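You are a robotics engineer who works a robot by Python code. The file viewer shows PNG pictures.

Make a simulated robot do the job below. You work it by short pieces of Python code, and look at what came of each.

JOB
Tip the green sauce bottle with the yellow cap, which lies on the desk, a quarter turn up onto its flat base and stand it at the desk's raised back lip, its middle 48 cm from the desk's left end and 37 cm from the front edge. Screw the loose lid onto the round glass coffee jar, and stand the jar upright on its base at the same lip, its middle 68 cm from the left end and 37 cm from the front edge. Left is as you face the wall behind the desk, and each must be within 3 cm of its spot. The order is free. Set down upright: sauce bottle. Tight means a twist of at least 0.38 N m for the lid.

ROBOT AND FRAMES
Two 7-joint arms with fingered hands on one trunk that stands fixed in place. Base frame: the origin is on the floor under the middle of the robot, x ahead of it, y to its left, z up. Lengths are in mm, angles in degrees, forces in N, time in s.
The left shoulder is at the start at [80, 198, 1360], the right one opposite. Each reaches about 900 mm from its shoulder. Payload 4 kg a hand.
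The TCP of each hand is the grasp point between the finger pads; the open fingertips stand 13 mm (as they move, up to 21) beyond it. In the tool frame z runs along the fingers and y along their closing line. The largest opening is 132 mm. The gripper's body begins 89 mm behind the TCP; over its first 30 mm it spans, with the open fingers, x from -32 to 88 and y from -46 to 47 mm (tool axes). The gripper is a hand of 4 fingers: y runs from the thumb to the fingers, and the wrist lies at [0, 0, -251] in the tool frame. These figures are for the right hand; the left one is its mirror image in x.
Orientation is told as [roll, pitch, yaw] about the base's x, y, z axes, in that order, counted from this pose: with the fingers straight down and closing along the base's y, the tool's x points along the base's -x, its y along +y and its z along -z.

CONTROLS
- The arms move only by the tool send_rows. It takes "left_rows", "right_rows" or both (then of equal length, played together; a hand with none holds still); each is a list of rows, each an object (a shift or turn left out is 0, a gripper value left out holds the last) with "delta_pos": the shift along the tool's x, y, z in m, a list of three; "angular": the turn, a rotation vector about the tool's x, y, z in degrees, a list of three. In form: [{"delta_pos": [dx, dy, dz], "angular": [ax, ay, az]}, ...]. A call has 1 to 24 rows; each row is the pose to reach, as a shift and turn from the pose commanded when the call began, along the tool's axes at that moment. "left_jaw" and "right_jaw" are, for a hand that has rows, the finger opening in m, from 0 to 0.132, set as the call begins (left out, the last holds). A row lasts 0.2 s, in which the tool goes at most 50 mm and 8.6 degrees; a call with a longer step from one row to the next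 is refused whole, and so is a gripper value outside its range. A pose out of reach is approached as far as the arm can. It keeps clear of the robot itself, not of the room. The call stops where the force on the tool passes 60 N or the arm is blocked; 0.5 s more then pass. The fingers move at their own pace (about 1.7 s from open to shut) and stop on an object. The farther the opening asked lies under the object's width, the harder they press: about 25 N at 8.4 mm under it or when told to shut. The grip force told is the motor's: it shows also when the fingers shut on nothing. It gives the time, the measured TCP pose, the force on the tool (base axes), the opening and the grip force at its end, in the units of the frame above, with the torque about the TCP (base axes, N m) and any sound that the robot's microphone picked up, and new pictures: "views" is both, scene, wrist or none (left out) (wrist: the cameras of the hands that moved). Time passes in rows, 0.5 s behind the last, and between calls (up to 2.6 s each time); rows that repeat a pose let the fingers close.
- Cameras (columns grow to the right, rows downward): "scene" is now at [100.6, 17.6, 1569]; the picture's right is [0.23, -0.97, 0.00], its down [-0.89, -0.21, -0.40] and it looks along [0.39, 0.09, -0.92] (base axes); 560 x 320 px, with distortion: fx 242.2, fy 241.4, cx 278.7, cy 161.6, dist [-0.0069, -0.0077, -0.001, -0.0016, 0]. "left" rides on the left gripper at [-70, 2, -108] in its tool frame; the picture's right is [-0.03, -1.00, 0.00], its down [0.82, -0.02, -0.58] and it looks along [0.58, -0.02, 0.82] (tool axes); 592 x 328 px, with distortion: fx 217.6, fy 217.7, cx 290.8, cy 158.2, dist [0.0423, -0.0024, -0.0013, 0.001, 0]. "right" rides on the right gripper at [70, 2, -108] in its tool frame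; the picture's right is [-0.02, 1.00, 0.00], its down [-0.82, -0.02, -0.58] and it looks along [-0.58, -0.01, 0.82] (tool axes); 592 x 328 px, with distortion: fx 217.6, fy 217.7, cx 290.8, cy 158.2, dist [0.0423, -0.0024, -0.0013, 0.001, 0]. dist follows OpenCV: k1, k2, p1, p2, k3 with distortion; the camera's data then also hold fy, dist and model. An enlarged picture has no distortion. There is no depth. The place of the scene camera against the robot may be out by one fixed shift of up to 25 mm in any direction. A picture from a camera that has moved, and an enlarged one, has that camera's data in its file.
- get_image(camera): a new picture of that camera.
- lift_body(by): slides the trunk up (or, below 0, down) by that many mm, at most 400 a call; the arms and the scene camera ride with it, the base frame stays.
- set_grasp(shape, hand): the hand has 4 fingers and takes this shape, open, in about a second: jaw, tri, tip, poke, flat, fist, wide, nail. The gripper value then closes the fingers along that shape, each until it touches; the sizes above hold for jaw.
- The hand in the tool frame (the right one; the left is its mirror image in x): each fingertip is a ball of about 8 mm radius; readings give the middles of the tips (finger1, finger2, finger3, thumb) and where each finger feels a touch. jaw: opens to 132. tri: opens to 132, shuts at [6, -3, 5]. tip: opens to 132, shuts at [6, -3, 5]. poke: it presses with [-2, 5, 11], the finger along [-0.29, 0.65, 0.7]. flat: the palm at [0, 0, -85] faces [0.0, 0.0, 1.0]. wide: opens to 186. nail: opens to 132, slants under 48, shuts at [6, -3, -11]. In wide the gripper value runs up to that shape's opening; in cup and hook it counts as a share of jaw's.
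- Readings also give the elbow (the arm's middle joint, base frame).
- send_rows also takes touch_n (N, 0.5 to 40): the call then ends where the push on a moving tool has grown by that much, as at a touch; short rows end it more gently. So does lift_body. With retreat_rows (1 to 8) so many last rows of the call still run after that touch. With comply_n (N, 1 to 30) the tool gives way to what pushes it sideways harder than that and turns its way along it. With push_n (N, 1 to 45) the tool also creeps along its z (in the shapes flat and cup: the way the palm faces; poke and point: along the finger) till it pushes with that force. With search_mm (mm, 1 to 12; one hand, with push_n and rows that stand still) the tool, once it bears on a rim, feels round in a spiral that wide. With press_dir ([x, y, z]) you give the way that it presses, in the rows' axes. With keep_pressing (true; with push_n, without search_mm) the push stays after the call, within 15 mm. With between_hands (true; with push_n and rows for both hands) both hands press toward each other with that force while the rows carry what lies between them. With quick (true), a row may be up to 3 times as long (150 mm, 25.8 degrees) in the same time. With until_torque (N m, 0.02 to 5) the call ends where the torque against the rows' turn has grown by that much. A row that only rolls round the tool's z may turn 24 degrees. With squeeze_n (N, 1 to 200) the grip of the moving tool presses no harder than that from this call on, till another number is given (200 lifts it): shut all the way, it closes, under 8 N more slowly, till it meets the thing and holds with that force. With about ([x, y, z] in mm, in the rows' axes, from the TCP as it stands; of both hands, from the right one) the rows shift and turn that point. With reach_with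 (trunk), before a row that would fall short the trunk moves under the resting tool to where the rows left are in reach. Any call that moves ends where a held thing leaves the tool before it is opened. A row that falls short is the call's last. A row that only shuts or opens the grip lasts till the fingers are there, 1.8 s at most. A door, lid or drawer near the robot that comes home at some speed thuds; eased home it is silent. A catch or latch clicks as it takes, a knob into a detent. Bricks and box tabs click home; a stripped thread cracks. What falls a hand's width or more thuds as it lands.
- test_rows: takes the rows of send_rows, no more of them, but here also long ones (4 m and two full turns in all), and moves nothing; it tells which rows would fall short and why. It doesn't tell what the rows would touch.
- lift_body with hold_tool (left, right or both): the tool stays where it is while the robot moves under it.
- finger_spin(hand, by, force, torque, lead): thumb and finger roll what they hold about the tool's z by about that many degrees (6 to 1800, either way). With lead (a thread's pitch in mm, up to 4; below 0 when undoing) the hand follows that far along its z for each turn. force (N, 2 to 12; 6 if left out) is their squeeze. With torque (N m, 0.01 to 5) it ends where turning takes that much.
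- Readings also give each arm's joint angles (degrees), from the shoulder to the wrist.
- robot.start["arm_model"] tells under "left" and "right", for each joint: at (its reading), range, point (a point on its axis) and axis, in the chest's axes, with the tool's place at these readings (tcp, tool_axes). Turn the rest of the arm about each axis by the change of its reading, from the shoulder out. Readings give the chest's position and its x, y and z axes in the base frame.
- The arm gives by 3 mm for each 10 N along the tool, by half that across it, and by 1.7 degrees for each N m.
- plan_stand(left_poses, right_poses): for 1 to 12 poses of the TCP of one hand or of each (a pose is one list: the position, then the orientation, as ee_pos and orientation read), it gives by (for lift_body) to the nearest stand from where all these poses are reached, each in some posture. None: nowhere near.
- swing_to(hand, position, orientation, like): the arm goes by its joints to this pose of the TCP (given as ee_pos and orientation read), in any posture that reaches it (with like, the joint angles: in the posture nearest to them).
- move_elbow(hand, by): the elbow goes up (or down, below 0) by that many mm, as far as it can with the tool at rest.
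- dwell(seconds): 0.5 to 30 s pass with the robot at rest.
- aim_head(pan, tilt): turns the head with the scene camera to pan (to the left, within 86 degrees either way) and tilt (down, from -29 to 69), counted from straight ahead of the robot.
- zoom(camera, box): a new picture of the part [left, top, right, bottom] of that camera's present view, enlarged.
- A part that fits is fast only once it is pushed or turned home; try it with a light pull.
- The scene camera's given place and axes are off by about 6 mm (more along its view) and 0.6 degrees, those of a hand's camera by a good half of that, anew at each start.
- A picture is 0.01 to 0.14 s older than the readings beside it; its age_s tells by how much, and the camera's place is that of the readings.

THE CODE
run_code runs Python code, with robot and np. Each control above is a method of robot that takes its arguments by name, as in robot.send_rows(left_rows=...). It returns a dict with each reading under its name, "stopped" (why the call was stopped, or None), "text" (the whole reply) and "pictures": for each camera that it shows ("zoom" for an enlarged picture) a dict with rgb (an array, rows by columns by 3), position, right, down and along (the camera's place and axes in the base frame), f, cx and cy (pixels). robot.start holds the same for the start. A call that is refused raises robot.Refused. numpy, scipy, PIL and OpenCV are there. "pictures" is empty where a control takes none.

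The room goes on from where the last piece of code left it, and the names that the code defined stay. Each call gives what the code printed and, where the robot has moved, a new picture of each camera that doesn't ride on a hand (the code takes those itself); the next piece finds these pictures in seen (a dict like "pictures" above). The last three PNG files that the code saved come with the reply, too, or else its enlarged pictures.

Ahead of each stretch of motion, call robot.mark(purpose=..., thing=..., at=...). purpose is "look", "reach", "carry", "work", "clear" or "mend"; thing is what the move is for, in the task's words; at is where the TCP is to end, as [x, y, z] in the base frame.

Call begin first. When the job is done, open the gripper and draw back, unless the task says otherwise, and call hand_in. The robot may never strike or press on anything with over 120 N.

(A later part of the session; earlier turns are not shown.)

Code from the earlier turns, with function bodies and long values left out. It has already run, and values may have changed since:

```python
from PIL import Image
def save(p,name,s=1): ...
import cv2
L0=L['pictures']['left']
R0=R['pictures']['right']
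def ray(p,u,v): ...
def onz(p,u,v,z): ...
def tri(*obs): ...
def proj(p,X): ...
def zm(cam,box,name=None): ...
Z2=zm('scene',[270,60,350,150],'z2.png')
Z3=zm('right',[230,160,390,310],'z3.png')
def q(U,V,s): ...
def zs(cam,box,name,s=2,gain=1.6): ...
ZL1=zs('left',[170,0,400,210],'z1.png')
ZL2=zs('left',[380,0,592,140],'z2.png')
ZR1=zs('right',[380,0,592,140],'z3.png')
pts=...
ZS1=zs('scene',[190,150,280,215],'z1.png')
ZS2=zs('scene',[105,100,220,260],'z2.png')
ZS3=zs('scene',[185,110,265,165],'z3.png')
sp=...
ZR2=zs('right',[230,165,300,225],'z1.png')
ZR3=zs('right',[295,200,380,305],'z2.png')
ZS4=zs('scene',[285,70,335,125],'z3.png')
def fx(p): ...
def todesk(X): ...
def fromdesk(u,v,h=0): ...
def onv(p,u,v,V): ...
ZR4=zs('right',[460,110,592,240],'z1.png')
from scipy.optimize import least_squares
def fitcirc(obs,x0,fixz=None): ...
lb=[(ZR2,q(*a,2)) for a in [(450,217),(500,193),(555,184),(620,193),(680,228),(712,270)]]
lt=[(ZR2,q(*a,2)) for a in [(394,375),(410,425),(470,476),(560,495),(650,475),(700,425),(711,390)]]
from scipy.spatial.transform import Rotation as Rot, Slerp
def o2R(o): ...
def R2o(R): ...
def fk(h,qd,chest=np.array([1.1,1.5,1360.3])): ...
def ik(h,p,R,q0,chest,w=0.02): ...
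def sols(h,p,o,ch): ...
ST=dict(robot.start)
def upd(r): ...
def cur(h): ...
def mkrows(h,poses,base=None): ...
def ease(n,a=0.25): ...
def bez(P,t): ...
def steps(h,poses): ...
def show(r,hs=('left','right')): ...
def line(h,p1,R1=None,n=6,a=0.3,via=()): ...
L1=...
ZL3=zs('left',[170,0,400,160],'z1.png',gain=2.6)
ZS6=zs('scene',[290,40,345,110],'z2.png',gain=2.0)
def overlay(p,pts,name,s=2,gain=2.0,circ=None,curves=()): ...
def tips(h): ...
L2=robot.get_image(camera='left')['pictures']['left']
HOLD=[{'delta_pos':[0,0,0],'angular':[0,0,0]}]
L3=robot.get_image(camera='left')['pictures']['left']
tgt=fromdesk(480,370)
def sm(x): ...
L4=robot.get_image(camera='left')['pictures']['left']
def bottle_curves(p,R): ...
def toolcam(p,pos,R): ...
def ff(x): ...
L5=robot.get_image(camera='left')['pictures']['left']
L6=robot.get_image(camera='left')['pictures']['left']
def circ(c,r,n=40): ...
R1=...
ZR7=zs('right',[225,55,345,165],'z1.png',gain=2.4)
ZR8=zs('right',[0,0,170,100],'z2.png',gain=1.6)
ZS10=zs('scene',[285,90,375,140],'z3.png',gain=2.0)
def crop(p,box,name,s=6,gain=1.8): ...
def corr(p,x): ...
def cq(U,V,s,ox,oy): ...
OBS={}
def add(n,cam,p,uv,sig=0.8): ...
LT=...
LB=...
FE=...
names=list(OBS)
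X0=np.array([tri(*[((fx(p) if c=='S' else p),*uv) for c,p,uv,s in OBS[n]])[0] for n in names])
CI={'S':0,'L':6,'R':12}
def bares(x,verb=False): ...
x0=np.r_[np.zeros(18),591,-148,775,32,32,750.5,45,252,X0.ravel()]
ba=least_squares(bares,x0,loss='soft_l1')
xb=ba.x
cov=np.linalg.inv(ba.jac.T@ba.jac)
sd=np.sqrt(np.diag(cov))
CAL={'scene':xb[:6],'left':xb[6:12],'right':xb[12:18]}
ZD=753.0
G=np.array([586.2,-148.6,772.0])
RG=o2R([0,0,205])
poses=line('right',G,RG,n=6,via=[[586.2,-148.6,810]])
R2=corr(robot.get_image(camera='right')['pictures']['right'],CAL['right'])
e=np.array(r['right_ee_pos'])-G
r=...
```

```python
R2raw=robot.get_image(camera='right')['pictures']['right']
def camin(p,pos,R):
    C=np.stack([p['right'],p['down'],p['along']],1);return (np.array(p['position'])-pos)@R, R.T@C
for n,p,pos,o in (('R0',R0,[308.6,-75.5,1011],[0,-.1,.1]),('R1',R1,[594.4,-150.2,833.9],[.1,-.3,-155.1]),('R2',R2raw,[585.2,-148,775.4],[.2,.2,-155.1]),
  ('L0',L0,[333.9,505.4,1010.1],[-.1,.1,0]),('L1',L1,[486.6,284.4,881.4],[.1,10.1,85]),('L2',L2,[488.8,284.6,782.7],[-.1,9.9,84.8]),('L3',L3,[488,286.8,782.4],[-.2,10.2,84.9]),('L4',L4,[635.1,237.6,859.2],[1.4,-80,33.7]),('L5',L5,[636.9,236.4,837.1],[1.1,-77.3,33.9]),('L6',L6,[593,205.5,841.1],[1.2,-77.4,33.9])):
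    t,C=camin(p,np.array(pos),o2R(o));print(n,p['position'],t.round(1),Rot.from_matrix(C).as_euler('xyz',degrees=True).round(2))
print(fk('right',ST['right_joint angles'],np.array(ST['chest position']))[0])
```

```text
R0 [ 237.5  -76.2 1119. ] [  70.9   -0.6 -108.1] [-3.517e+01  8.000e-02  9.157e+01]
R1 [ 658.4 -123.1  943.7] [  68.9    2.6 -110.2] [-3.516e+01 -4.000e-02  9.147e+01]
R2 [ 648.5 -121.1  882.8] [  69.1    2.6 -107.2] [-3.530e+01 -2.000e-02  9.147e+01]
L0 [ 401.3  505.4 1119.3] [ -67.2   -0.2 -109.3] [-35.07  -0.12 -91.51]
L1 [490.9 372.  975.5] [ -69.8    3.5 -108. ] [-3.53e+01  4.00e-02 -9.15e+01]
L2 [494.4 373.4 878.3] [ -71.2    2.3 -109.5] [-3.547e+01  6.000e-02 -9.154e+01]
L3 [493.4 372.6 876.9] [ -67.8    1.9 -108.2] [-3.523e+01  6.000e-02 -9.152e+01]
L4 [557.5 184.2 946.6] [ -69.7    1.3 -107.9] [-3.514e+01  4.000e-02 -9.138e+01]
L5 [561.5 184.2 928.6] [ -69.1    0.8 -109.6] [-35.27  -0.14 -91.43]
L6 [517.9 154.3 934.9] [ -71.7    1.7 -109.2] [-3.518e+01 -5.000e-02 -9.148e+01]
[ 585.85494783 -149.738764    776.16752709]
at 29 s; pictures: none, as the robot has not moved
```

```python
CT={'right':(np.array([70,1.8,-108.3]),Rot.from_euler('xyz',[-35.21,0,91.5],degrees=True).as_matrix()),'left':(np.array([-70,1.8,-108.3]),Rot.from_euler('xyz',[-35.21,0,-91.5],degrees=True).as_matrix())}
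def posefrom(h,p):
    C=np.stack([p['right'],p['down'],p['along']],1);R=Rot.from_matrix(C@CT[h][1].T).as_matrix()
    return np.array(p['position'])-R@CT[h][0],R
_pc={}
def cur(h):
    k=(h,ST['time_s'])
    if k not in _pc: _pc[k]=posefrom(h,robot.get_image(camera=h)['pictures'][h])
    return _pc[k][0].copy(),_pc[k][1].copy()
print(cur('right')[0],R2o(cur('right')[1]))
r=robot.send_rows(right_rows=mkrows('right',[(G,RG)]*6),right_jaw=0.0); show(r,('right',))
print(cur('right')[0],R2o(cur('right')[1]))
ZR9=corr(robot.zoom(camera='right',box=[190,70,390,210])['pictures']['zoom'],CAL['right'])
overlay(ZR9,tips('right'),'z1.png',gain=2.4,circ=8,curves=[circ([xb[18],xb[19],xb[20]],xb[21])])
ZS11=corr(robot.zoom(camera='scene',box=[280,40,350,110])['pictures']['zoom'],CAL['scene'])
overlay(ZS11,[],'z2.png',s=2,curves=[circ([686.5,15.5,917],29),circ([686.5,15.5,756],39)])
```

```text
[ 584.60043249 -149.18916236  774.35658512] [ 1.76080141e-01  1.13451368e-01 -1.55066119e+02]
stopped: None t 30.7
right {'ee_pos': [588.1, -148.5, 773.4], 'orientation': [-0.3, 0.2, -155.1], 'ft_force': [0.3, -0.1, -0.7], 'mean force': [-0.23, 0.35, 0.22], 'wrist_torque': [-0.01, -0.03, 0.01], 'opening': 49.5, 'gripper_force': 25.1, 'fingertips': [[18.2, 32.2, 5.0], [-18.1, 33.3, 5.2], [-18.8, -31.6, 5.3], [19.0, -32.4, 5.4]], 'touch': [[15.9, 27.2, 5.5], [-17.2, 28.1, 4.9], [-16.1, -28.6, 5.3], [17.1, -28.1, 4.9]], 'joint angles': [-5.3, 10.7, 59.3, 21.3, 144.4, 111.0, -145.7], 'elbow': [280.7, -179.0, 1052.3]}
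  | right joints allow a turn about the tool's z of: [330.0, -30.0]
  | trunk travel left (down, up): [-653.0, 187.0]
  | chest position: [3.4, 0.1, 1243.0]
[ 586.84755777 -149.69844416  770.99733484] [-3.58740658e-01  9.51170096e-02 -1.55056055e+02]
at 31 s; pictures: scene, z1.png, z2.png
```

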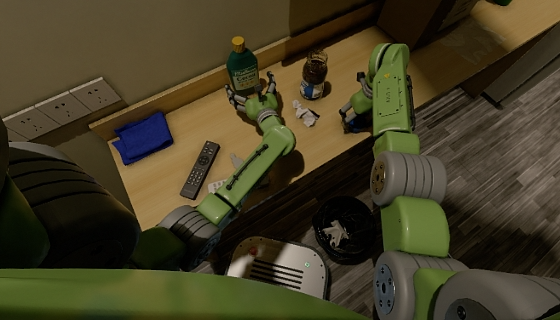

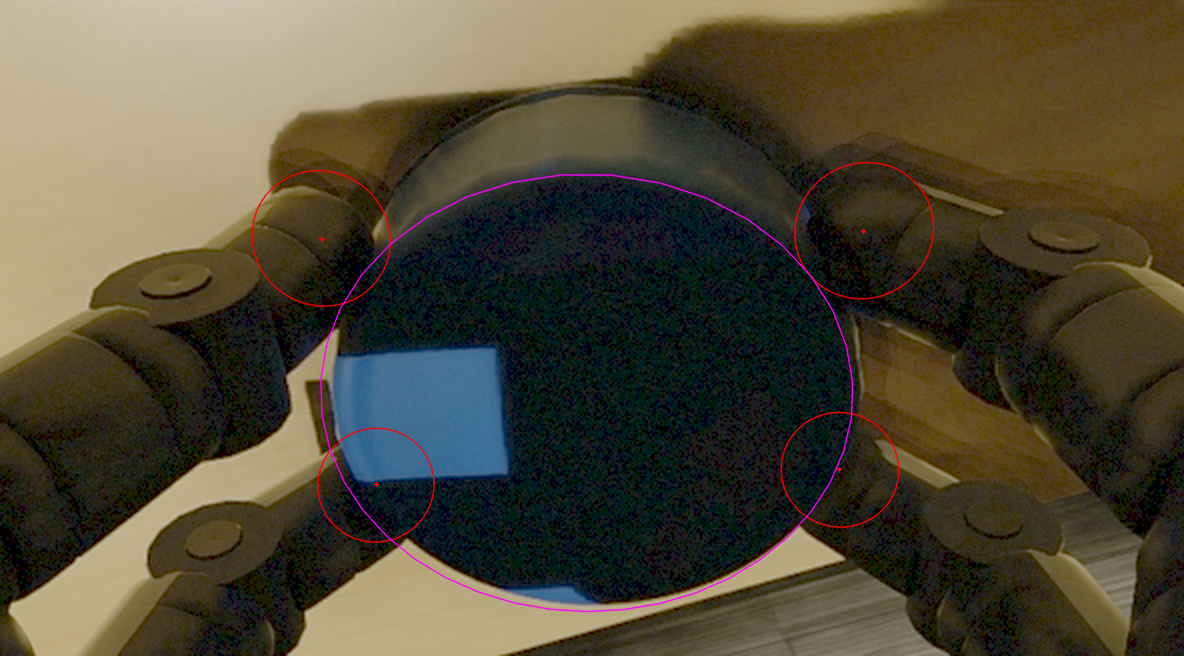

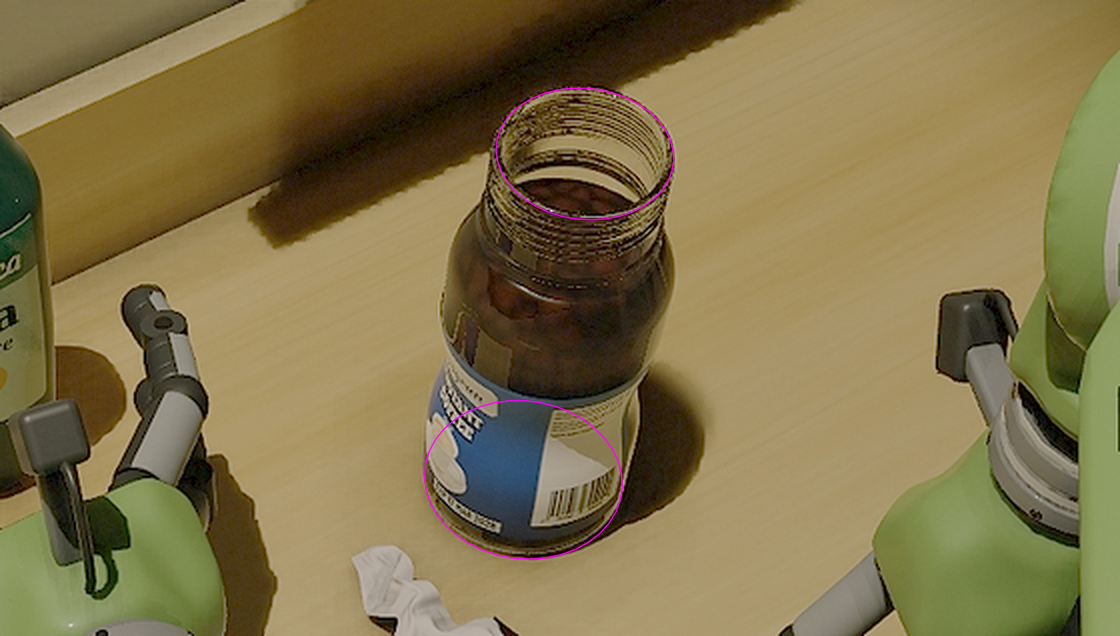

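```python
cR3=corr(ZR3,CAL['right']);cS4=corr(ZS4,CAL['scene'])
jm=[(cS4,q(*a,2)) for a in [(590,84),(530,100),(497,140),(692,165),(672,115)]]+[(cR3,q(*a,2)) for a in [(540,565),(565,588),(620,600),(690,588),(728,558)]]+[(ZS11,q(*a,2)) for a in [(585,86),(525,102),(497,140),(675,160),(655,113)]]
print('mouth',fitcirc(jm,[689,15,916,28]))
def prof(p,uv,c):
    o,r=ray(p,*uv);t=((c-o[:2])@r[:2])/(r[:2]@r[:2]);X=o+t*r
    return round(X[2]-ZD),round(float(np.linalg.norm(X[:2]-c)),1)
JC=np.array([686.5,15.5])
print('R left',[prof(cR3,q(*a,2),JC) for a in [(454,140),(460,190),(470,235),(481,270),(481,310),(479,350),(487,400),(505,440),(524,470),(528,510)]])
print('R right',[prof(cR3,q(*a,2),JC) for a in [(645,105),(662,145),(675,200),(683,250),(703,305),(718,355),(724,390),(713,435),(720,485)]])
print('S left',[prof(ZS11,q(*a,2),JC) for a in [(424,470),(426,420),(436,375),(444,345),(441,310),(445,270),(460,230),(483,200)]])
print('S right',[prof(ZS11,q(*a,2),JC) for a in [(622,505),(636,455),(641,410),(645,375),(662,335),(674,285),(674,255),(666,220)]])
```

```text
mouth (array([687.9,  15.4, 916.4,  29.1]), np.float64(1.06))
R left [(3, 39.4), (27, 39.5), (47, 37.8), (62, 35.4), (78, 37.2), (93, 39.7), (111, 39.0), (125, 34.7), (135, 29.9), (148, 30.4)]
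R right [(1, 37.7), (21, 40.1), (45, 39.4), (66, 37.5), (88, 39.2), (106, 39.7), (118, 38.6), (132, 31.6), (147, 29.9)]
S left [(1, 39.0), (30, 40.6), (55, 39.0), (70, 37.5), (88, 40.1), (107, 40.5), (126, 37.0), (140, 30.6)]
S right [(0, 40.4), (30, 40.8), (54, 38.5), (71, 36.8), (93, 39.2), (116, 38.9), (129, 36.4), (143, 31.0)]
at 31 s; pictures: none, as the robot has not moved
```

```python
cL3=corr(L3,CAL['left']);o,r_=ray(cL3,*q(715,560,2));print('paper height bound',[(o+r_*(y-o[1])/r_[1]).round() for y in(40,20,0)])
W=np.array([660.,-70.])
p0,R0_=cur('right')
poses=line('right',np.r_[W,965],o2R([0,0,205]),n=11,via=[p0+[0,0,120],[600,-135,965]])
print(steps('right',poses));rows=mkrows('right',poses);t_=robot.test_rows(right_rows=rows)['text'];print(t_)
if t_.startswith('every row'):
    robot.mark(purpose='carry',thing='lid of the coffee jar',at=[660,-70,965])
    r=robot.send_rows(right_rows=rows); show(r,('right',));print(cur('right')[0],R2o(cur('right')[1]))
    R3=corr(robot.get_image(camera='right')['pictures']['right'],CAL['right'])
    overlay(R3,[],'r1.png',curves=[circ([687.9,15.4,916.4],29.1),circ([687.9,15.4,756],39)])
```

```text
paper height bound [array([561.,  40., 789.]), array([566.,  20., 784.]), array([570.,   0., 778.])]
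(np.float64(33.0), np.float64(0.0))
every row is in reach
right fingertips at the last pose, as now bent (base frame): [[689.0, -91.0, 960.0], [657.0, -107.0, 960.0], [629.0, -48.0, 960.0], [663.0, -32.0, 960.0]]
stopped: None t 33.4
right {'ee_pos': [659.0, -67.9, 964.5], 'orientation': [0.1, -0.2, -155.1], 'ft_force': [-0.6, -0.3, -0.1], 'wrist_torque': [-0.01, -0.07, -0.03], 'opening': 49.1, 'gripper_force': 24.9, 'fingertips': [[18.2, 32.2, 5.0], [-18.1, 31.3, 4.4], [-18.5, -30.6, 4.8], [19.3, -32.4, 5.0]], 'touch': [[15.9, 27.9, 5.5], [-17.4, 28.1, 4.5], [-16.0, -26.7, 5.1], [18.3, -28.0, 6.0]], 'joint angles': [-12.7, 46.5, 46.8, 12.7, 130.0, 134.2, -152.1], 'elbow': [359.2, -131.8, 1169.4]}
  | right joints allow a turn about the tool's z of: [340.0, -20.0]
  | trunk travel left (down, up): [-653.0, 187.0]
  | chest position: [3.4, 0.6, 1238.3]
[660.4376874  -68.09793144 964.71847097] [ 8.61347474e-02 -1.80496078e-01 -1.55040531e+02]
at 33 s; pictures: scene, r1.png
```

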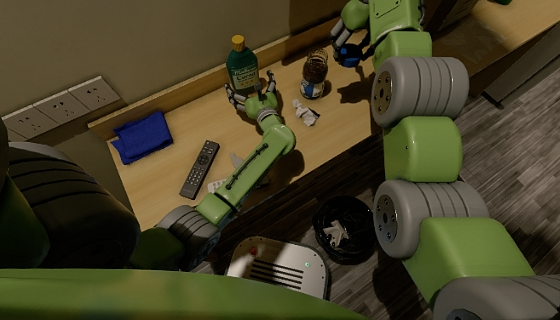

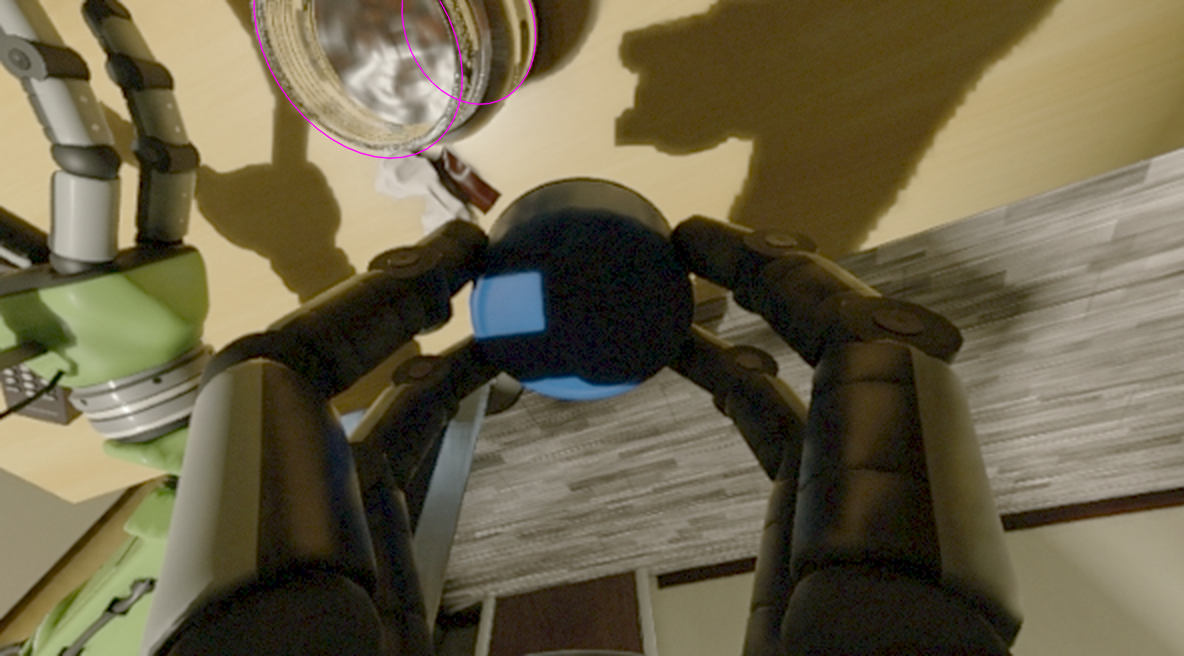

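```python
JC=np.array([687.9,15.4])
RJ=o2R([0,-82,5]);GJ=np.r_[JC,ZD+69]-5*RJ[:,2]
p0,R0_=cur('left');sl=Slerp([0,1],Rot.from_matrix([R0_,RJ]))
poses=[(bez([p0,[565,120,845],[570,5,838],[570,5,830],GJ],t),sl(min(1,t/0.7)).as_matrix()) for t in ease(16,0.25)]
FT=np.array([[x,y,z] for x in(-18,18) for y,z in((60,5),(-60,5),(76,-25),(-76,-25),(80,-50),(-80,-50))])
for p,R in poses:
    F=FT@R.T+p;print(p.round(),'jar clr %.0f'%(np.linalg.norm(F[:,:2]-JC,axis=1).min()-48),'bottle clr %.0f'%(np.linalg.norm(F[:,:2]-tgt[:2],axis=1).min()-56),'hmin %.0f'%(F[:,2].min()-ZD-10))
print(steps('left',poses));rows=mkrows('left',poses);t_=robot.test_rows(left_rows=rows)['text'];print(t_)
```

```text
[591. 198. 843.] jar clr 80 bottle clr 21 hmin 61
[587. 184. 843.] jar clr 73 bottle clr 22 hmin 62
[582. 163. 843.] jar clr 63 bottle clr 27 hmin 62
[578. 136. 843.] jar clr 56 bottle clr 38 hmin 61
[575. 110. 842.] jar clr 44 bottle clr 52 hmin 60
[574.  86. 841.] jar clr 39 bottle clr 67 hmin 59
[575.  65. 839.] jar clr 40 bottle clr 82 hmin 57
[577.  47. 837.] jar clr 44 bottle clr 94 hmin 55
[582.  33. 835.] jar clr 48 bottle clr 103 hmin 53
[590.  22. 833.] jar clr 50 bottle clr 109 hmin 51
[602.  16. 831.] jar clr 46 bottle clr 109 hmin 49
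[617.  12. 828.] jar clr 37 bottle clr 106 hmin 47
[638.  12. 826.] jar clr 25 bottle clr 101 hmin 45
[658.  13. 824.] jar clr 16 bottle clr 98 hmin 43
[674.  14. 823.] jar clr 12 bottle clr 95 hmin 42
[683.  15. 823.] jar clr 12 bottle clr 94 hmin 41
(np.float64(27.1), np.float64(3.3))
every row is in reach
left fingertips at the last pose, as now bent (base frame): [[685.0, 84.0, 837.0], [680.0, 84.0, 802.0], [692.0, -52.0, 802.0], [697.0, -51.0, 838.0]]
at 33 s; pictures: scene
```

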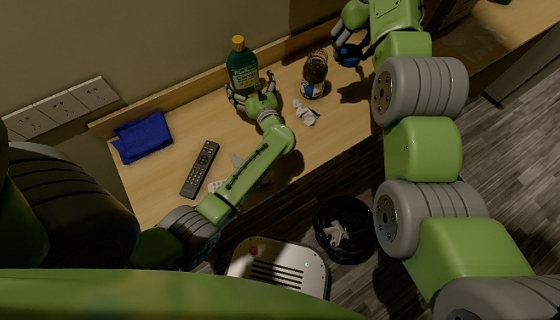

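```python
poses=[(bez([p0,[575,120,845],[585,8,838],[585,6,830],GJ],t),sl(min(1,t/0.7)).as_matrix()) for t in ease(15,0.25)]
robot.mark(purpose='reach',thing='coffee jar',at=[float(x) for x in GJ.round()])
r=robot.send_rows(left_rows=mkrows('left',poses),left_jaw=0.104); show(r,('left',));print(cur('left')[0],R2o(cur('left')[1]),GJ)
L7=corr(robot.get_image(camera='left')['pictures']['left'],CAL['left'])
overlay(L7,tips('left'),'l1.png',circ=8,curves=[circ(np.r_[JC,916.4],29.1),circ(np.r_[JC,ZD+3],39),circ(np.r_[JC,ZD+100],40)])
```

```text
stopped: None t 36.9
left {'ee_pos': [682.0, 15.5, 819.8], 'orientation': [0.2, -82.0, 4.8], 'ft_force': [0.0, 0.5, -0.1], 'wrist_torque': [-0.02, 0.03, -0.03], 'opening': 103.6, 'gripper_force': 0.0, 'fingertips': [[-17.4, 59.7, 5.1], [17.8, 59.9, 5.0], [18.4, -60.4, 5.4], [-17.8, -59.6, 5.8]], 'joint angles': [-30.1, -2.6, 36.2, 45.3, 77.3, 40.3, -2.2], 'elbow': [179.0, 138.5, 952.1]}
  | left joints allow a turn about the tool's z of: [190.0, -180.0]
  | trunk travel left (down, up): [-648.0, 192.0]
  | chest position: [3.7, 0.1, 1238.3]
[682.92817285  14.01150822 820.72338564] [  0.36531478 -81.8917328    4.60574869] [682.967501    14.96846225 822.6958655 ]
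at 37 s; pictures: scene, l1.png
```

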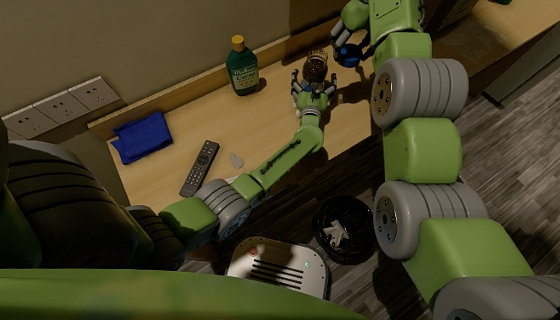

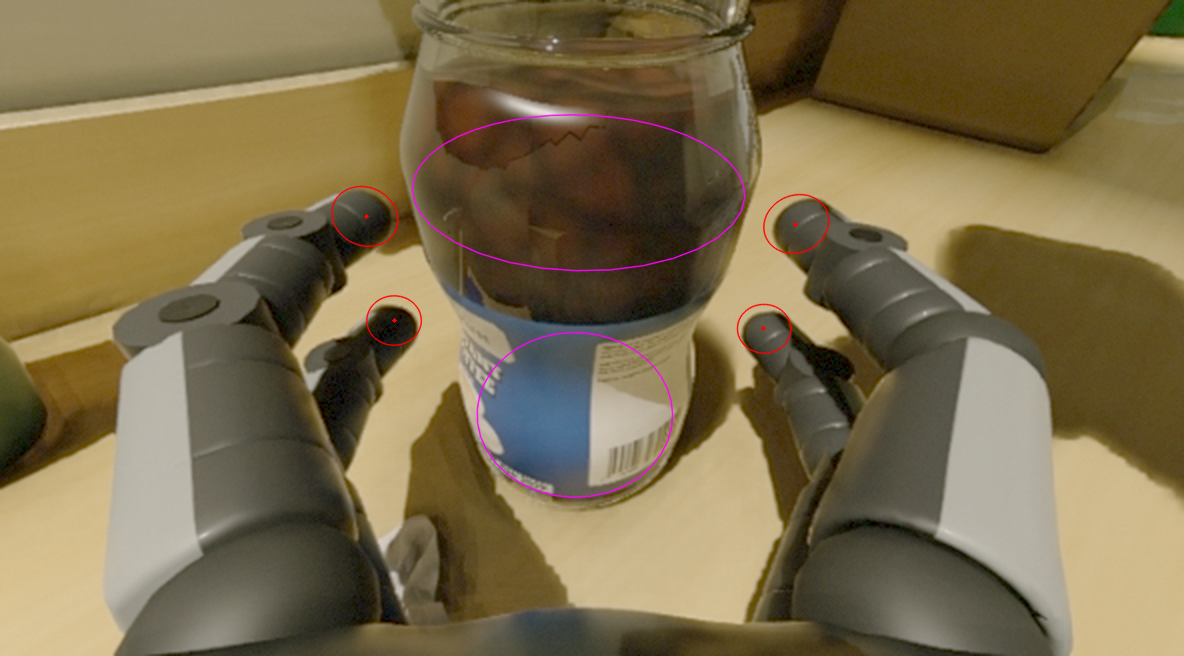

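```python
r=robot.send_rows(left_rows=HOLD,left_jaw=0.0); show(r,('left',));print(cur('left')[0],R2o(cur('left')[1]))
L8=corr(robot.get_image(camera='left')['pictures']['left'],CAL['left'])
overlay(L8,tips('left'),'l1.png',circ=8,curves=[circ(np.r_[JC,916.4],29.1),circ(np.r_[JC,ZD+3],39),circ(np.r_[JC,ZD+100],40)])
ZS12=corr(robot.zoom(camera='scene',box=[285,35,345,95])['pictures']['zoom'],CAL['scene'])
overlay(ZS12,[],'z2.png',s=2,curves=[circ(np.r_[JC,916.4],29.1)])
ZR10=corr(robot.zoom(camera='right',box=[110,0,290,100])['pictures']['zoom'],CAL['right'])
overlay(ZR10,[],'z3.png',s=2,gain=1.3,curves=[circ(np.r_[JC,916.4],29.1),circ(np.r_[JC,ZD+3],39)])
```

```text
stopped: None t 39.2
left {'ee_pos': [681.8, 15.5, 820.0], 'orientation': [0.0, -81.6, 4.9], 'ft_force': [0.0, 1.0, 0.9], 'mean force': [0.06, 0.44, 0.18], 'wrist_torque': [0.01, 0.16, -0.03], 'opening': 69.6, 'gripper_force': 25.3, 'fingertips': [[-17.9, 45.2, 5.6], [18.3, 43.0, 4.2], [18.4, -40.0, 5.2], [-17.3, -43.8, 5.4]], 'touch': [[-18.4, 39.9, 3.9], [19.2, 38.3, 6.4], [19.8, -36.0, 5.8], [-18.8, -39.4, 4.6]], 'joint angles': [-30.1, -2.8, 36.6, 45.2, 77.9, 40.2, -2.7], 'elbow': [179.0, 138.5, 952.1]}
  | left joints allow a turn about the tool's z of: [190.0, -180.0]
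  | trunk travel left (down, up): [-648.0, 192.0]
  | chest position: [3.5, 0.2, 1238.3]
[682.91126273  14.84835241 821.96995481] [  0.48071208 -81.74258172   4.45021411]
at 39 s; pictures: scene, l1.png, z2.png, z3.png
```

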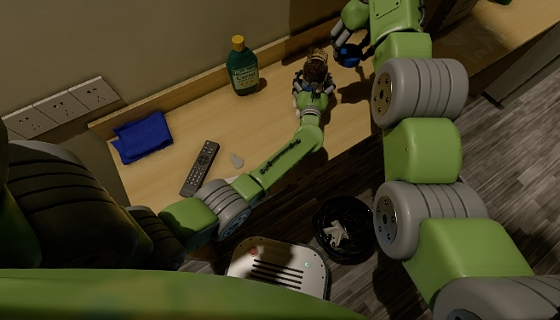

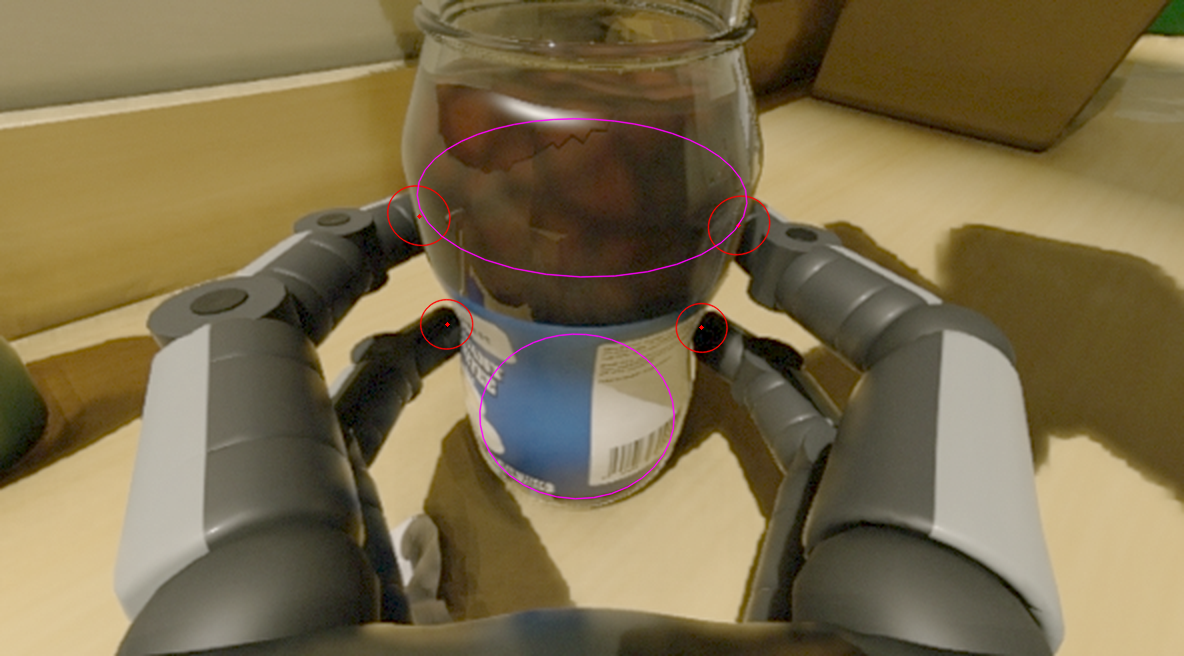

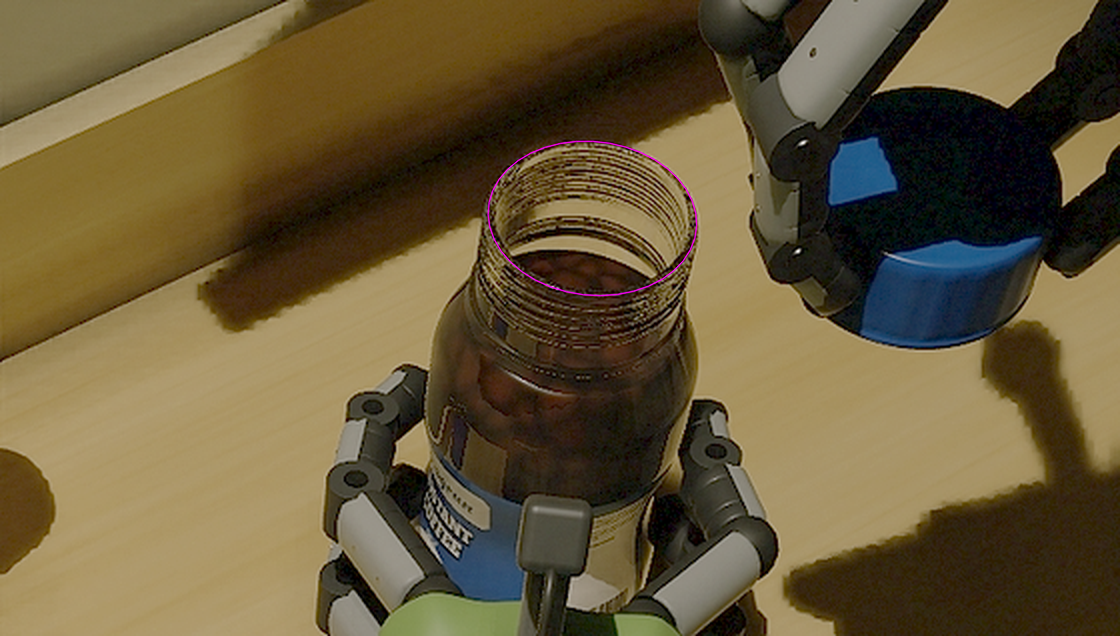

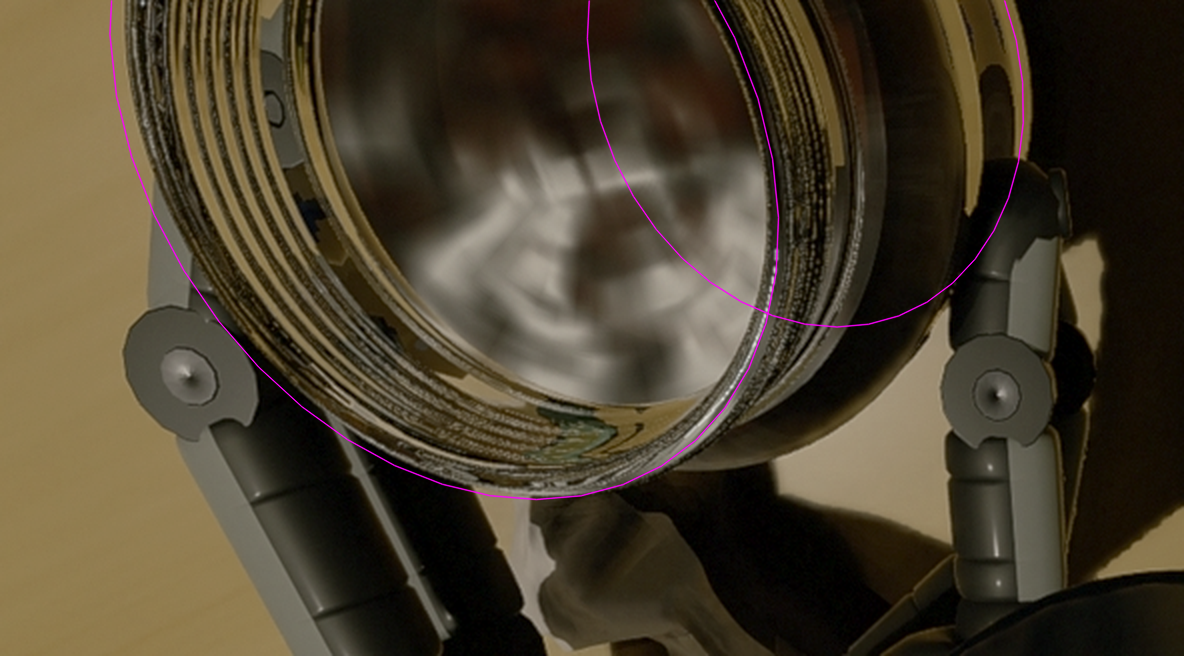

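```python
p0,R0_=cur('left');pr,Rr=cur('right')
d=np.r_[np.array([660.0,-68.6])-JC,-0.6]
robot.mark(purpose='carry',thing='coffee jar',at=[float(x) for x in (p0+d).round()])
poses=[(bez([p0,p0+[0,0,14],p0+d+[0,0,14],p0+d],t),R0_) for t in ease(10,0.3)]+[(p0+d,R0_)]
r=robot.send_rows(left_rows=mkrows('left',poses)); show(r);print(cur('left')[0],R2o(cur('left')[1]),cur('right')[0],R2o(cur('right')[1]))
J2=np.array([660.0,-68.6])
ZS13=corr(robot.zoom(camera='scene',box=[315,30,385,110])['pictures']['zoom'],CAL['scene'])
pr,Rr=cur('right')
def tcirc(p,R,z,r,c=(0,0),n=60): return np.array([p+R@np.array([c[0]+r*np.cos(t),c[1]+r*np.sin(t),z]) for t in np.linspace(0,2*np.pi,n)])
overlay(ZS13,[],'z2.png',s=2,curves=[circ(np.r_[J2,916.4],29.1),tcirc(pr,Rr,18,32),tcirc(pr,Rr,-7.5,31.5)])
ZR11=corr(robot.zoom(camera='right',box=[200,25,380,210])['pictures']['zoom'],CAL['right'])
overlay(ZR11,[],'z3.png',s=2,gain=1.8,curves=[circ(np.r_[J2,916.4],29.1),tcirc(pr,Rr,18,32),tcirc(pr,Rr,-7.5,31.5)])
L9=corr(robot.get_image(camera='left')['pictures']['left'],CAL['left'])
overlay(L9,[],'l1.png',curves=[circ(np.r_[J2,ZD+3],39),circ(np.r_[J2,ZD+100],40)])
```

```text
stopped: None t 41.9
left {'ee_pos': [655.6, -67.5, 820.8], 'orientation': [0.2, -81.8, 4.8], 'ft_force': [-0.4, 0.3, -5.6], 'wrist_torque': [0.03, 0.03, 0.01], 'opening': 69.6, 'gripper_force': 25.0, 'fingertips': [[-18.2, 44.2, 5.2], [18.8, 41.2, 4.6], [18.4, -40.0, 5.2], [-17.3, -43.8, 5.4]], 'touch': [[-19.2, 39.5, 3.8], [18.7, 38.0, 6.1], [18.9, -36.0, 5.6], [-18.3, -39.4, 3.3]], 'joint angles': [-41.5, 4.3, 33.2, 39.8, 74.7, 53.5, -4.2], 'elbow': [187.5, 101.6, 959.8]}
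right {'ee_pos': [659.4, -69.0, 964.4], 'orientation': [0.1, 0.1, -155.0], 'ft_force': [-0.5, -0.1, 0.0], 'wrist_torque': [0.03, -0.01, 0.04], 'opening': 49.4, 'gripper_force': 25.0, 'fingertips': [[18.2, 32.2, 5.0], [-18.1, 31.3, 4.4], [-18.3, -32.9, 4.3], [19.5, -31.9, 5.2]], 'touch': [[16.1, 28.1, 4.5], [-17.3, 27.5, 4.7], [-16.5, -27.8, 5.4], [17.4, -28.4, 5.4]], 'joint angles': [-12.7, 46.0, 47.5, 12.8, 129.9, 134.4, -152.2], 'elbow': [361.4, -135.6, 1169.3]}
  | left joints allow a turn about the tool's z of: [180.0, -180.0]
  | trunk travel left (down, up): [-648.0, 192.0]
  | chest position: [4.1, -0.1, 1238.8]
[655.16090639 -68.59084508 821.73149245] [  0.49760613 -81.77889188   4.46485263] [659.86129121 -69.44173471 963.99684518] [ 1.88835875e-01 -8.35489615e-02 -1.55089584e+02]
at 42 s; pictures: scene, z2.png, z3.png, l1.png
```

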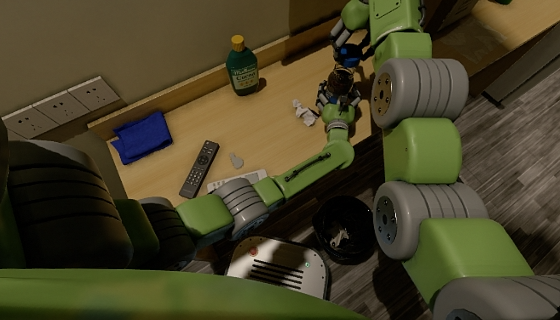

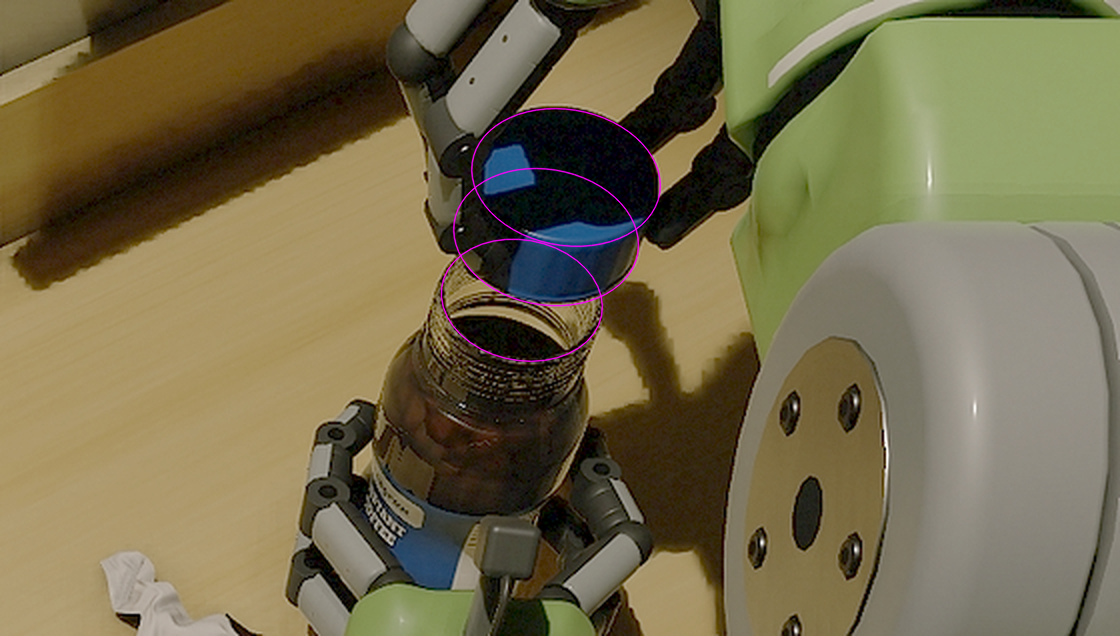

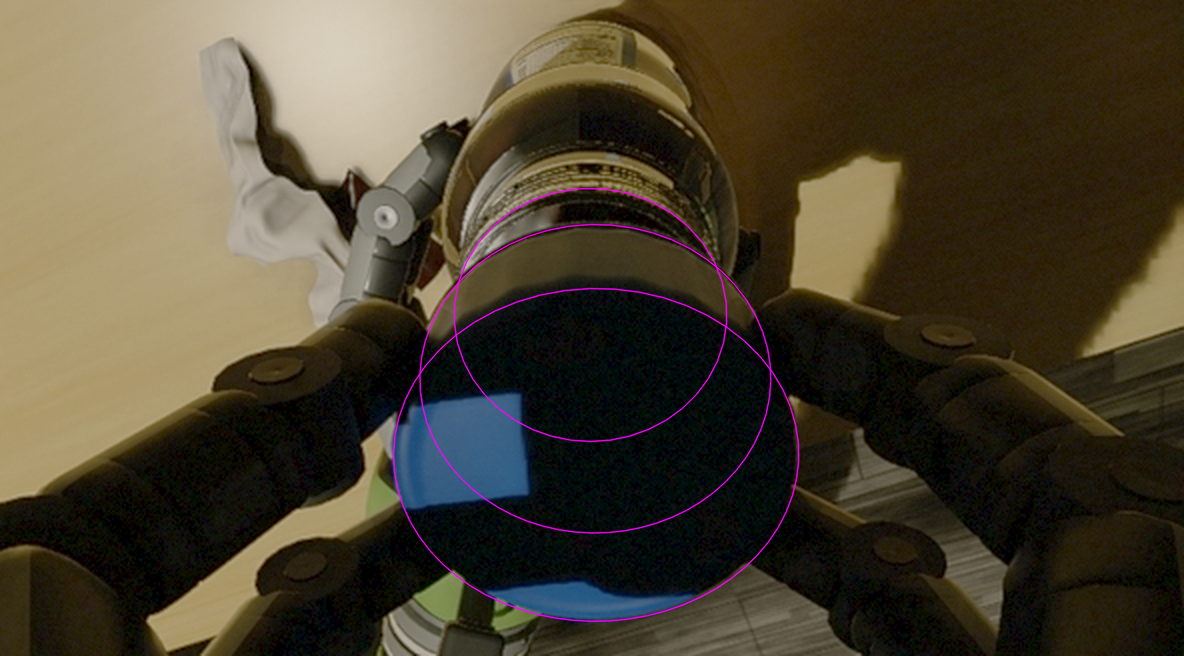

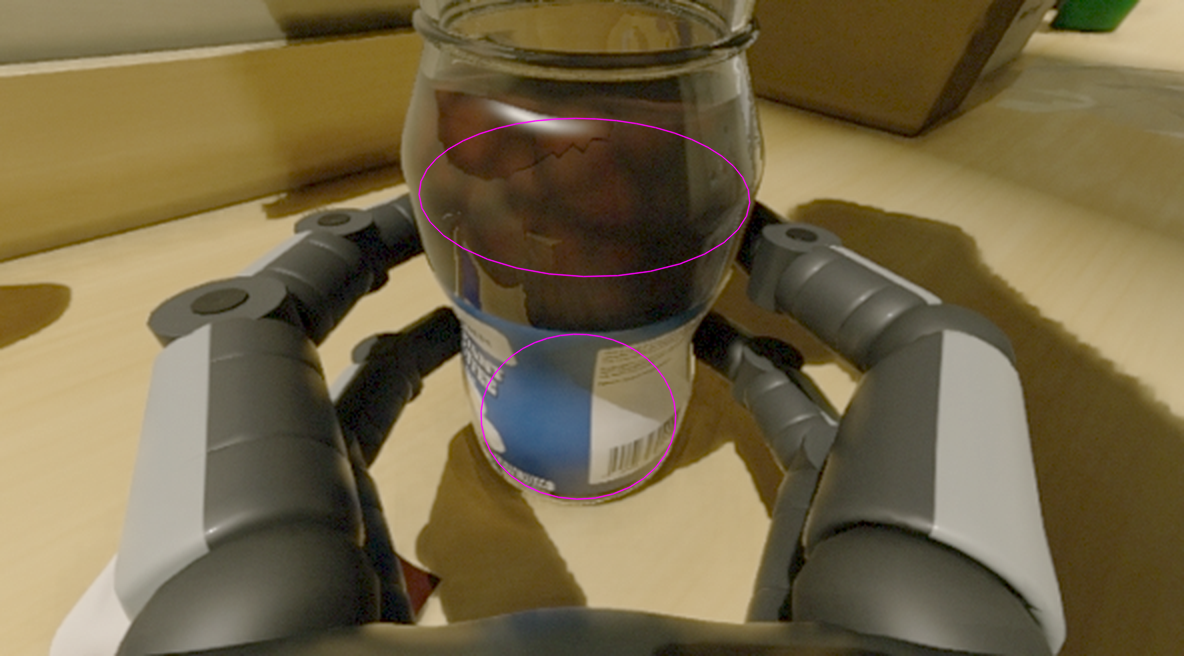

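```python
crop(L8,[190,0,400,270],'z1.png',4);crop(L9,[190,0,400,270],'z2.png',4)
g8=cv2.cvtColor(np.asarray(L8['rgb']).astype(np.uint8),cv2.COLOR_RGB2GRAY);g9=cv2.cvtColor(np.asarray(L9['rgb']).astype(np.uint8),cv2.COLOR_RGB2GRAY)
def track(g0,g1,pts_,w=7,s=8):
    out=[]
    for u,v in pts_:
        T=cv2.resize(g0[v-w:v+w+1,u-w:u+w+1],None,fx=4,fy=4,interpolation=cv2.INTER_CUBIC);I=cv2.resize(g1[v-w-s:v+w+s+1,u-w-s:u+w+s+1],None,fx=4,fy=4,interpolation=cv2.INTER_CUBIC)
        m=cv2.matchTemplate(I,T,cv2.TM_CCOEFF_NORMED);_,mx,_,l=cv2.minMaxLoc(m);out.append((u+l[0]/4-s,v+l[1]/4-s,mx))
    return np.array(out)
FP=[(300,173),(296,242),(275,243),(310,228),(325,222),(254,178),(245,187),(246,218),(295,66),(228,74),(320,172)]
T9=track(g8,g9,FP);print(np.c_[FP,T9[:,:2]-FP,T9[:,2]].round(2))
```

```text
[[ 3.00e+02  1.73e+02  0.00e+00  2.00e+00  9.80e-01]
 [ 2.96e+02  2.42e+02  0.00e+00 -1.00e+00  9.90e-01]
 [ 2.75e+02  2.43e+02  2.50e-01 -1.00e+00  9.60e-01]
 [ 3.10e+02  2.28e+02 -2.50e-01 -2.50e-01  9.80e-01]
 [ 3.25e+02  2.22e+02 -5.00e-01 -2.50e-01  9.70e-01]
 [ 2.54e+02  1.78e+02  2.50e-01  1.00e+00  9.90e-01]
 [ 2.45e+02  1.87e+02  5.00e-01  5.00e-01  9.70e-01]
 [ 2.46e+02  2.18e+02  2.50e-01 -7.50e-01  9.80e-01]
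 [ 2.95e+02  6.60e+01  2.50e-01  4.25e+00  9.90e-01]
 [ 2.28e+02  7.40e+01  0.00e+00  3.75e+00  9.80e-01]
 [ 3.20e+02  1.72e+02 -2.50e-01  2.00e+00  9.70e-01]]
at 42 s; pictures: z1.png, z2.png
```

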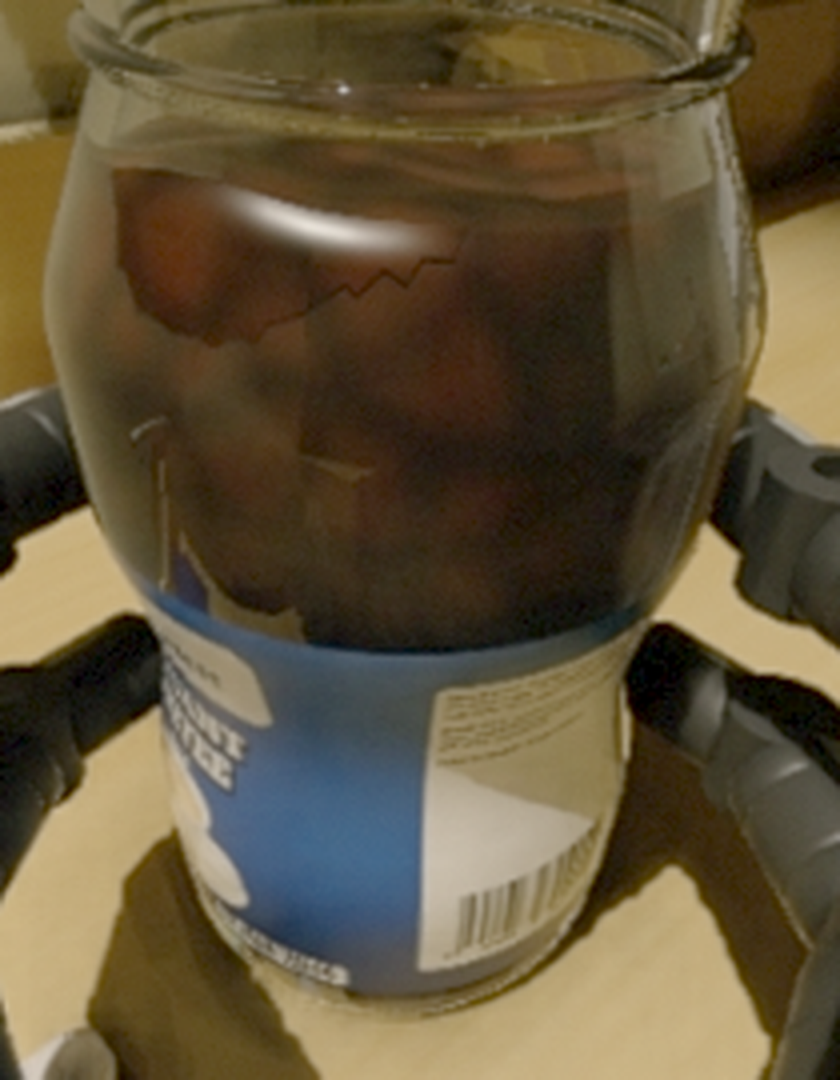

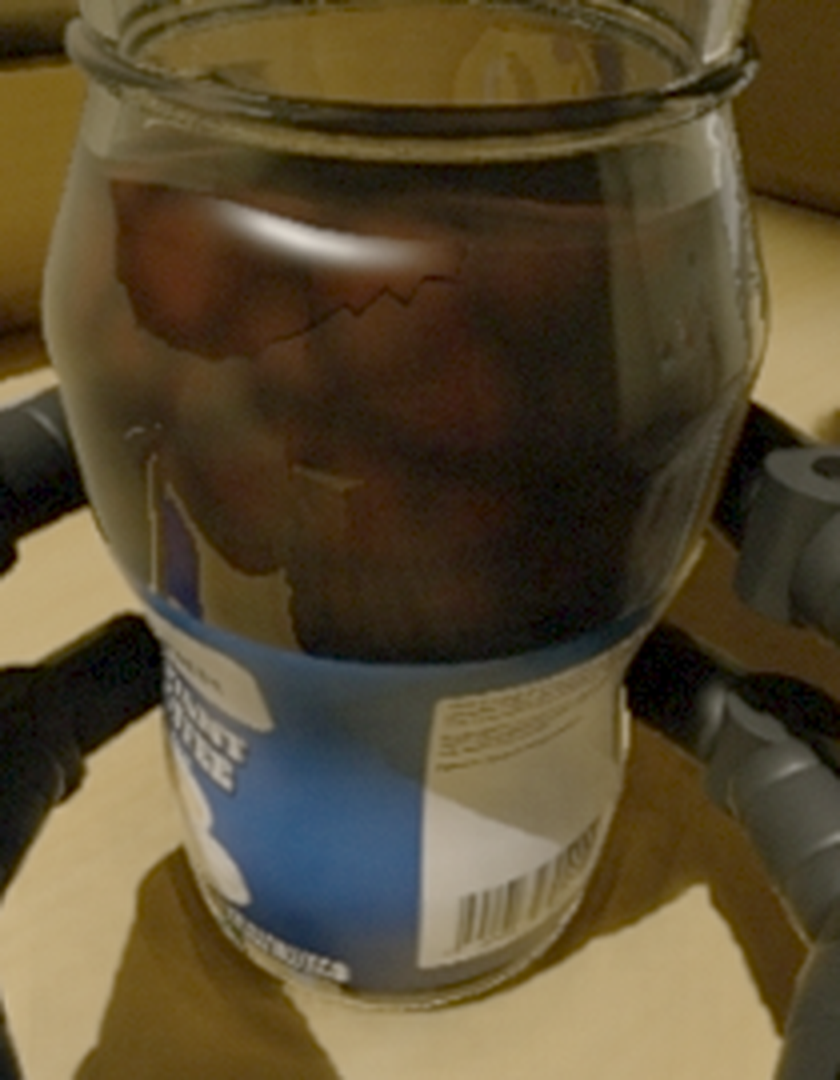

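```python
p8,R8=posefrom('left',corr(L8,-CAL['left']));p9,R9=cur('left')
c8=toolcam(L8,p8,R8)
PH=[0,25,47,68,90,105,118,132];PR=[39,40.3,39,37,39.5,40.2,38.6,33]
def onjar(p,uv,c):
    o,r=ray(p,*uv)
    for t in np.arange(30,300,.1):
        X=o+t*r
        if np.linalg.norm(X[:2]-c)<np.interp(X[2]-ZD,PH,PR): return X
XJ=np.array([(onjar(L8,uv,JC)-p8)@R8 for uv in FP]);jax_t=np.array([0,0,1.])@R8;jb_t=(np.r_[JC,ZD]-p8)@R8
def jarfit(g,sel=slice(None)):
    T=track(g8,g,FP);ok=T[:,2]>0.85
    def ff(x): return np.r_[((proj(c8,(XJ-[0,0,5])@Rot.from_rotvec([0,np.radians(x[0]),0]).as_matrix().T+[x[1],0,5+x[2]])-T[:,:2])[ok]).ravel(),x[2]/1.5]
    rr=least_squares(ff,[0,0,0]);print('n',ok.sum(),rr.x.round(2),np.abs(rr.fun).max().round(2));return rr.x
xj=jarfit(g9);Rs=Rot.from_rotvec([0,np.radians(xj[0]),0]).as_matrix()
ax=R9@Rs@jax_t;base=p9+R9@(Rs@(jb_t-[0,0,5])+[xj[1],0,5+xj[2]]);print(ax.round(4),base.round(1),(base+163.4*ax).round(1))
```

```text
n 11 [-1.13  0.2   0.01] 0.43
[-0.0202 -0.0018  0.9998] [661.5 -67.9 752.6] [658.2 -68.2 916. ]
at 42 s; pictures: none, as the robot has not moved
```

```python
Rn=Rot.from_rotvec(np.cross(ax,[0,0,1])).as_matrix()@R9
poses=[(p9+[0,0,-0.7*k],Rn) for k in range(1,7)]
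r=robot.send_rows(left_rows=mkrows('left',poses),touch_n=7); show(r,('left',))
def jarstate():
    L_=robot.get_image(camera='left')['pictures']['left'];p9,R9=cur('left')
    xj=jarfit(cv2.cvtColor(np.asarray(L_['rgb']).astype(np.uint8),cv2.COLOR_RGB2GRAY));Rs=Rot.from_rotvec([0,np.radians(xj[0]),0]).as_matrix()
    ax=R9@Rs@jax_t;base=p9+R9@(Rs@(jb_t-[0,0,5])+[xj[1],0,5+xj[2]]);print('axis',ax.round(4),'base',base.round(1),'mouth',(base+163.4*ax).round(1));return ax,base
ax,base=jarstate();m=base+163.4*ax
pr,Rr=cur('right');print(pr,R2o(Rr))
ZS13=corr(robot.zoom(camera='scene',box=[320,40,374,94])['pictures']['zoom'],CAL['scene'])
overlay(ZS13,[],'z2.png',s=3,curves=[circ(m,29.1),tcirc(pr,Rr,18,32),tcirc(pr,Rr,-7.5,31.5)])
ZR11=corr(robot.zoom(camera='right',box=[230,50,350,130])['pictures']['zoom'],CAL['right'])
overlay(ZR11,[],'z3.png',s=2,gain=1.8,curves=[circ(m,29.1),tcirc(pr,Rr,18,32),tcirc(pr,Rr,-7.5,31.5)])
```

```text
stopped: stopped in row 5 (left hand): the force on the tool changed by as much as was asked; the commanded pose now lies on the row's line, as far along as the tool got t 43.4
left {'ee_pos': [655.7, -68.0, 820.3], 'orientation': [-0.6, -80.6, 5.4], 'ft_force': [0.9, 1.2, -1.3], 'wrist_torque': [0.0, 0.08, 0.0], 'opening': 69.6, 'gripper_force': 24.9, 'fingertips': [[-18.2, 44.2, 5.2], [18.8, 41.2, 4.6], [18.4, -40.0, 5.2], [-17.3, -43.8, 5.4]], 'touch': [[-18.8, 40.6, 4.0], [19.1, 38.4, 6.0], [18.8, -36.5, 6.0], [-18.8, -39.2, 3.6]], 'joint angles': [-41.4, 3.8, 34.4, 39.7, 77.0, 53.1, -6.0], 'elbow': [189.2, 105.0, 959.4]}
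  | left joints allow a turn about the tool's z of: [180.0, -180.0]
  | trunk travel left (down, up): [-648.0, 192.0]
  | chest position: [3.6, -0.1, 1238.7]
  | stopped in row 5 (left hand): the force on the tool changed by as much as was asked; the commanded pose now lies on the row's line, as far along as the tool got
n 11 [-1.06 -0.01 -0.1 ] 0.28
axis [0.0014 0.0017 1.    ] base [660.1 -68.6 750.7] mouth [660.3 -68.3 914.1]
[658.87898222 -69.69614078 964.6891882 ] [ 8.16395198e-02  6.84089234e-03 -1.54991222e+02]
at 43 s; pictures: scene, z2.png, z3.png
```

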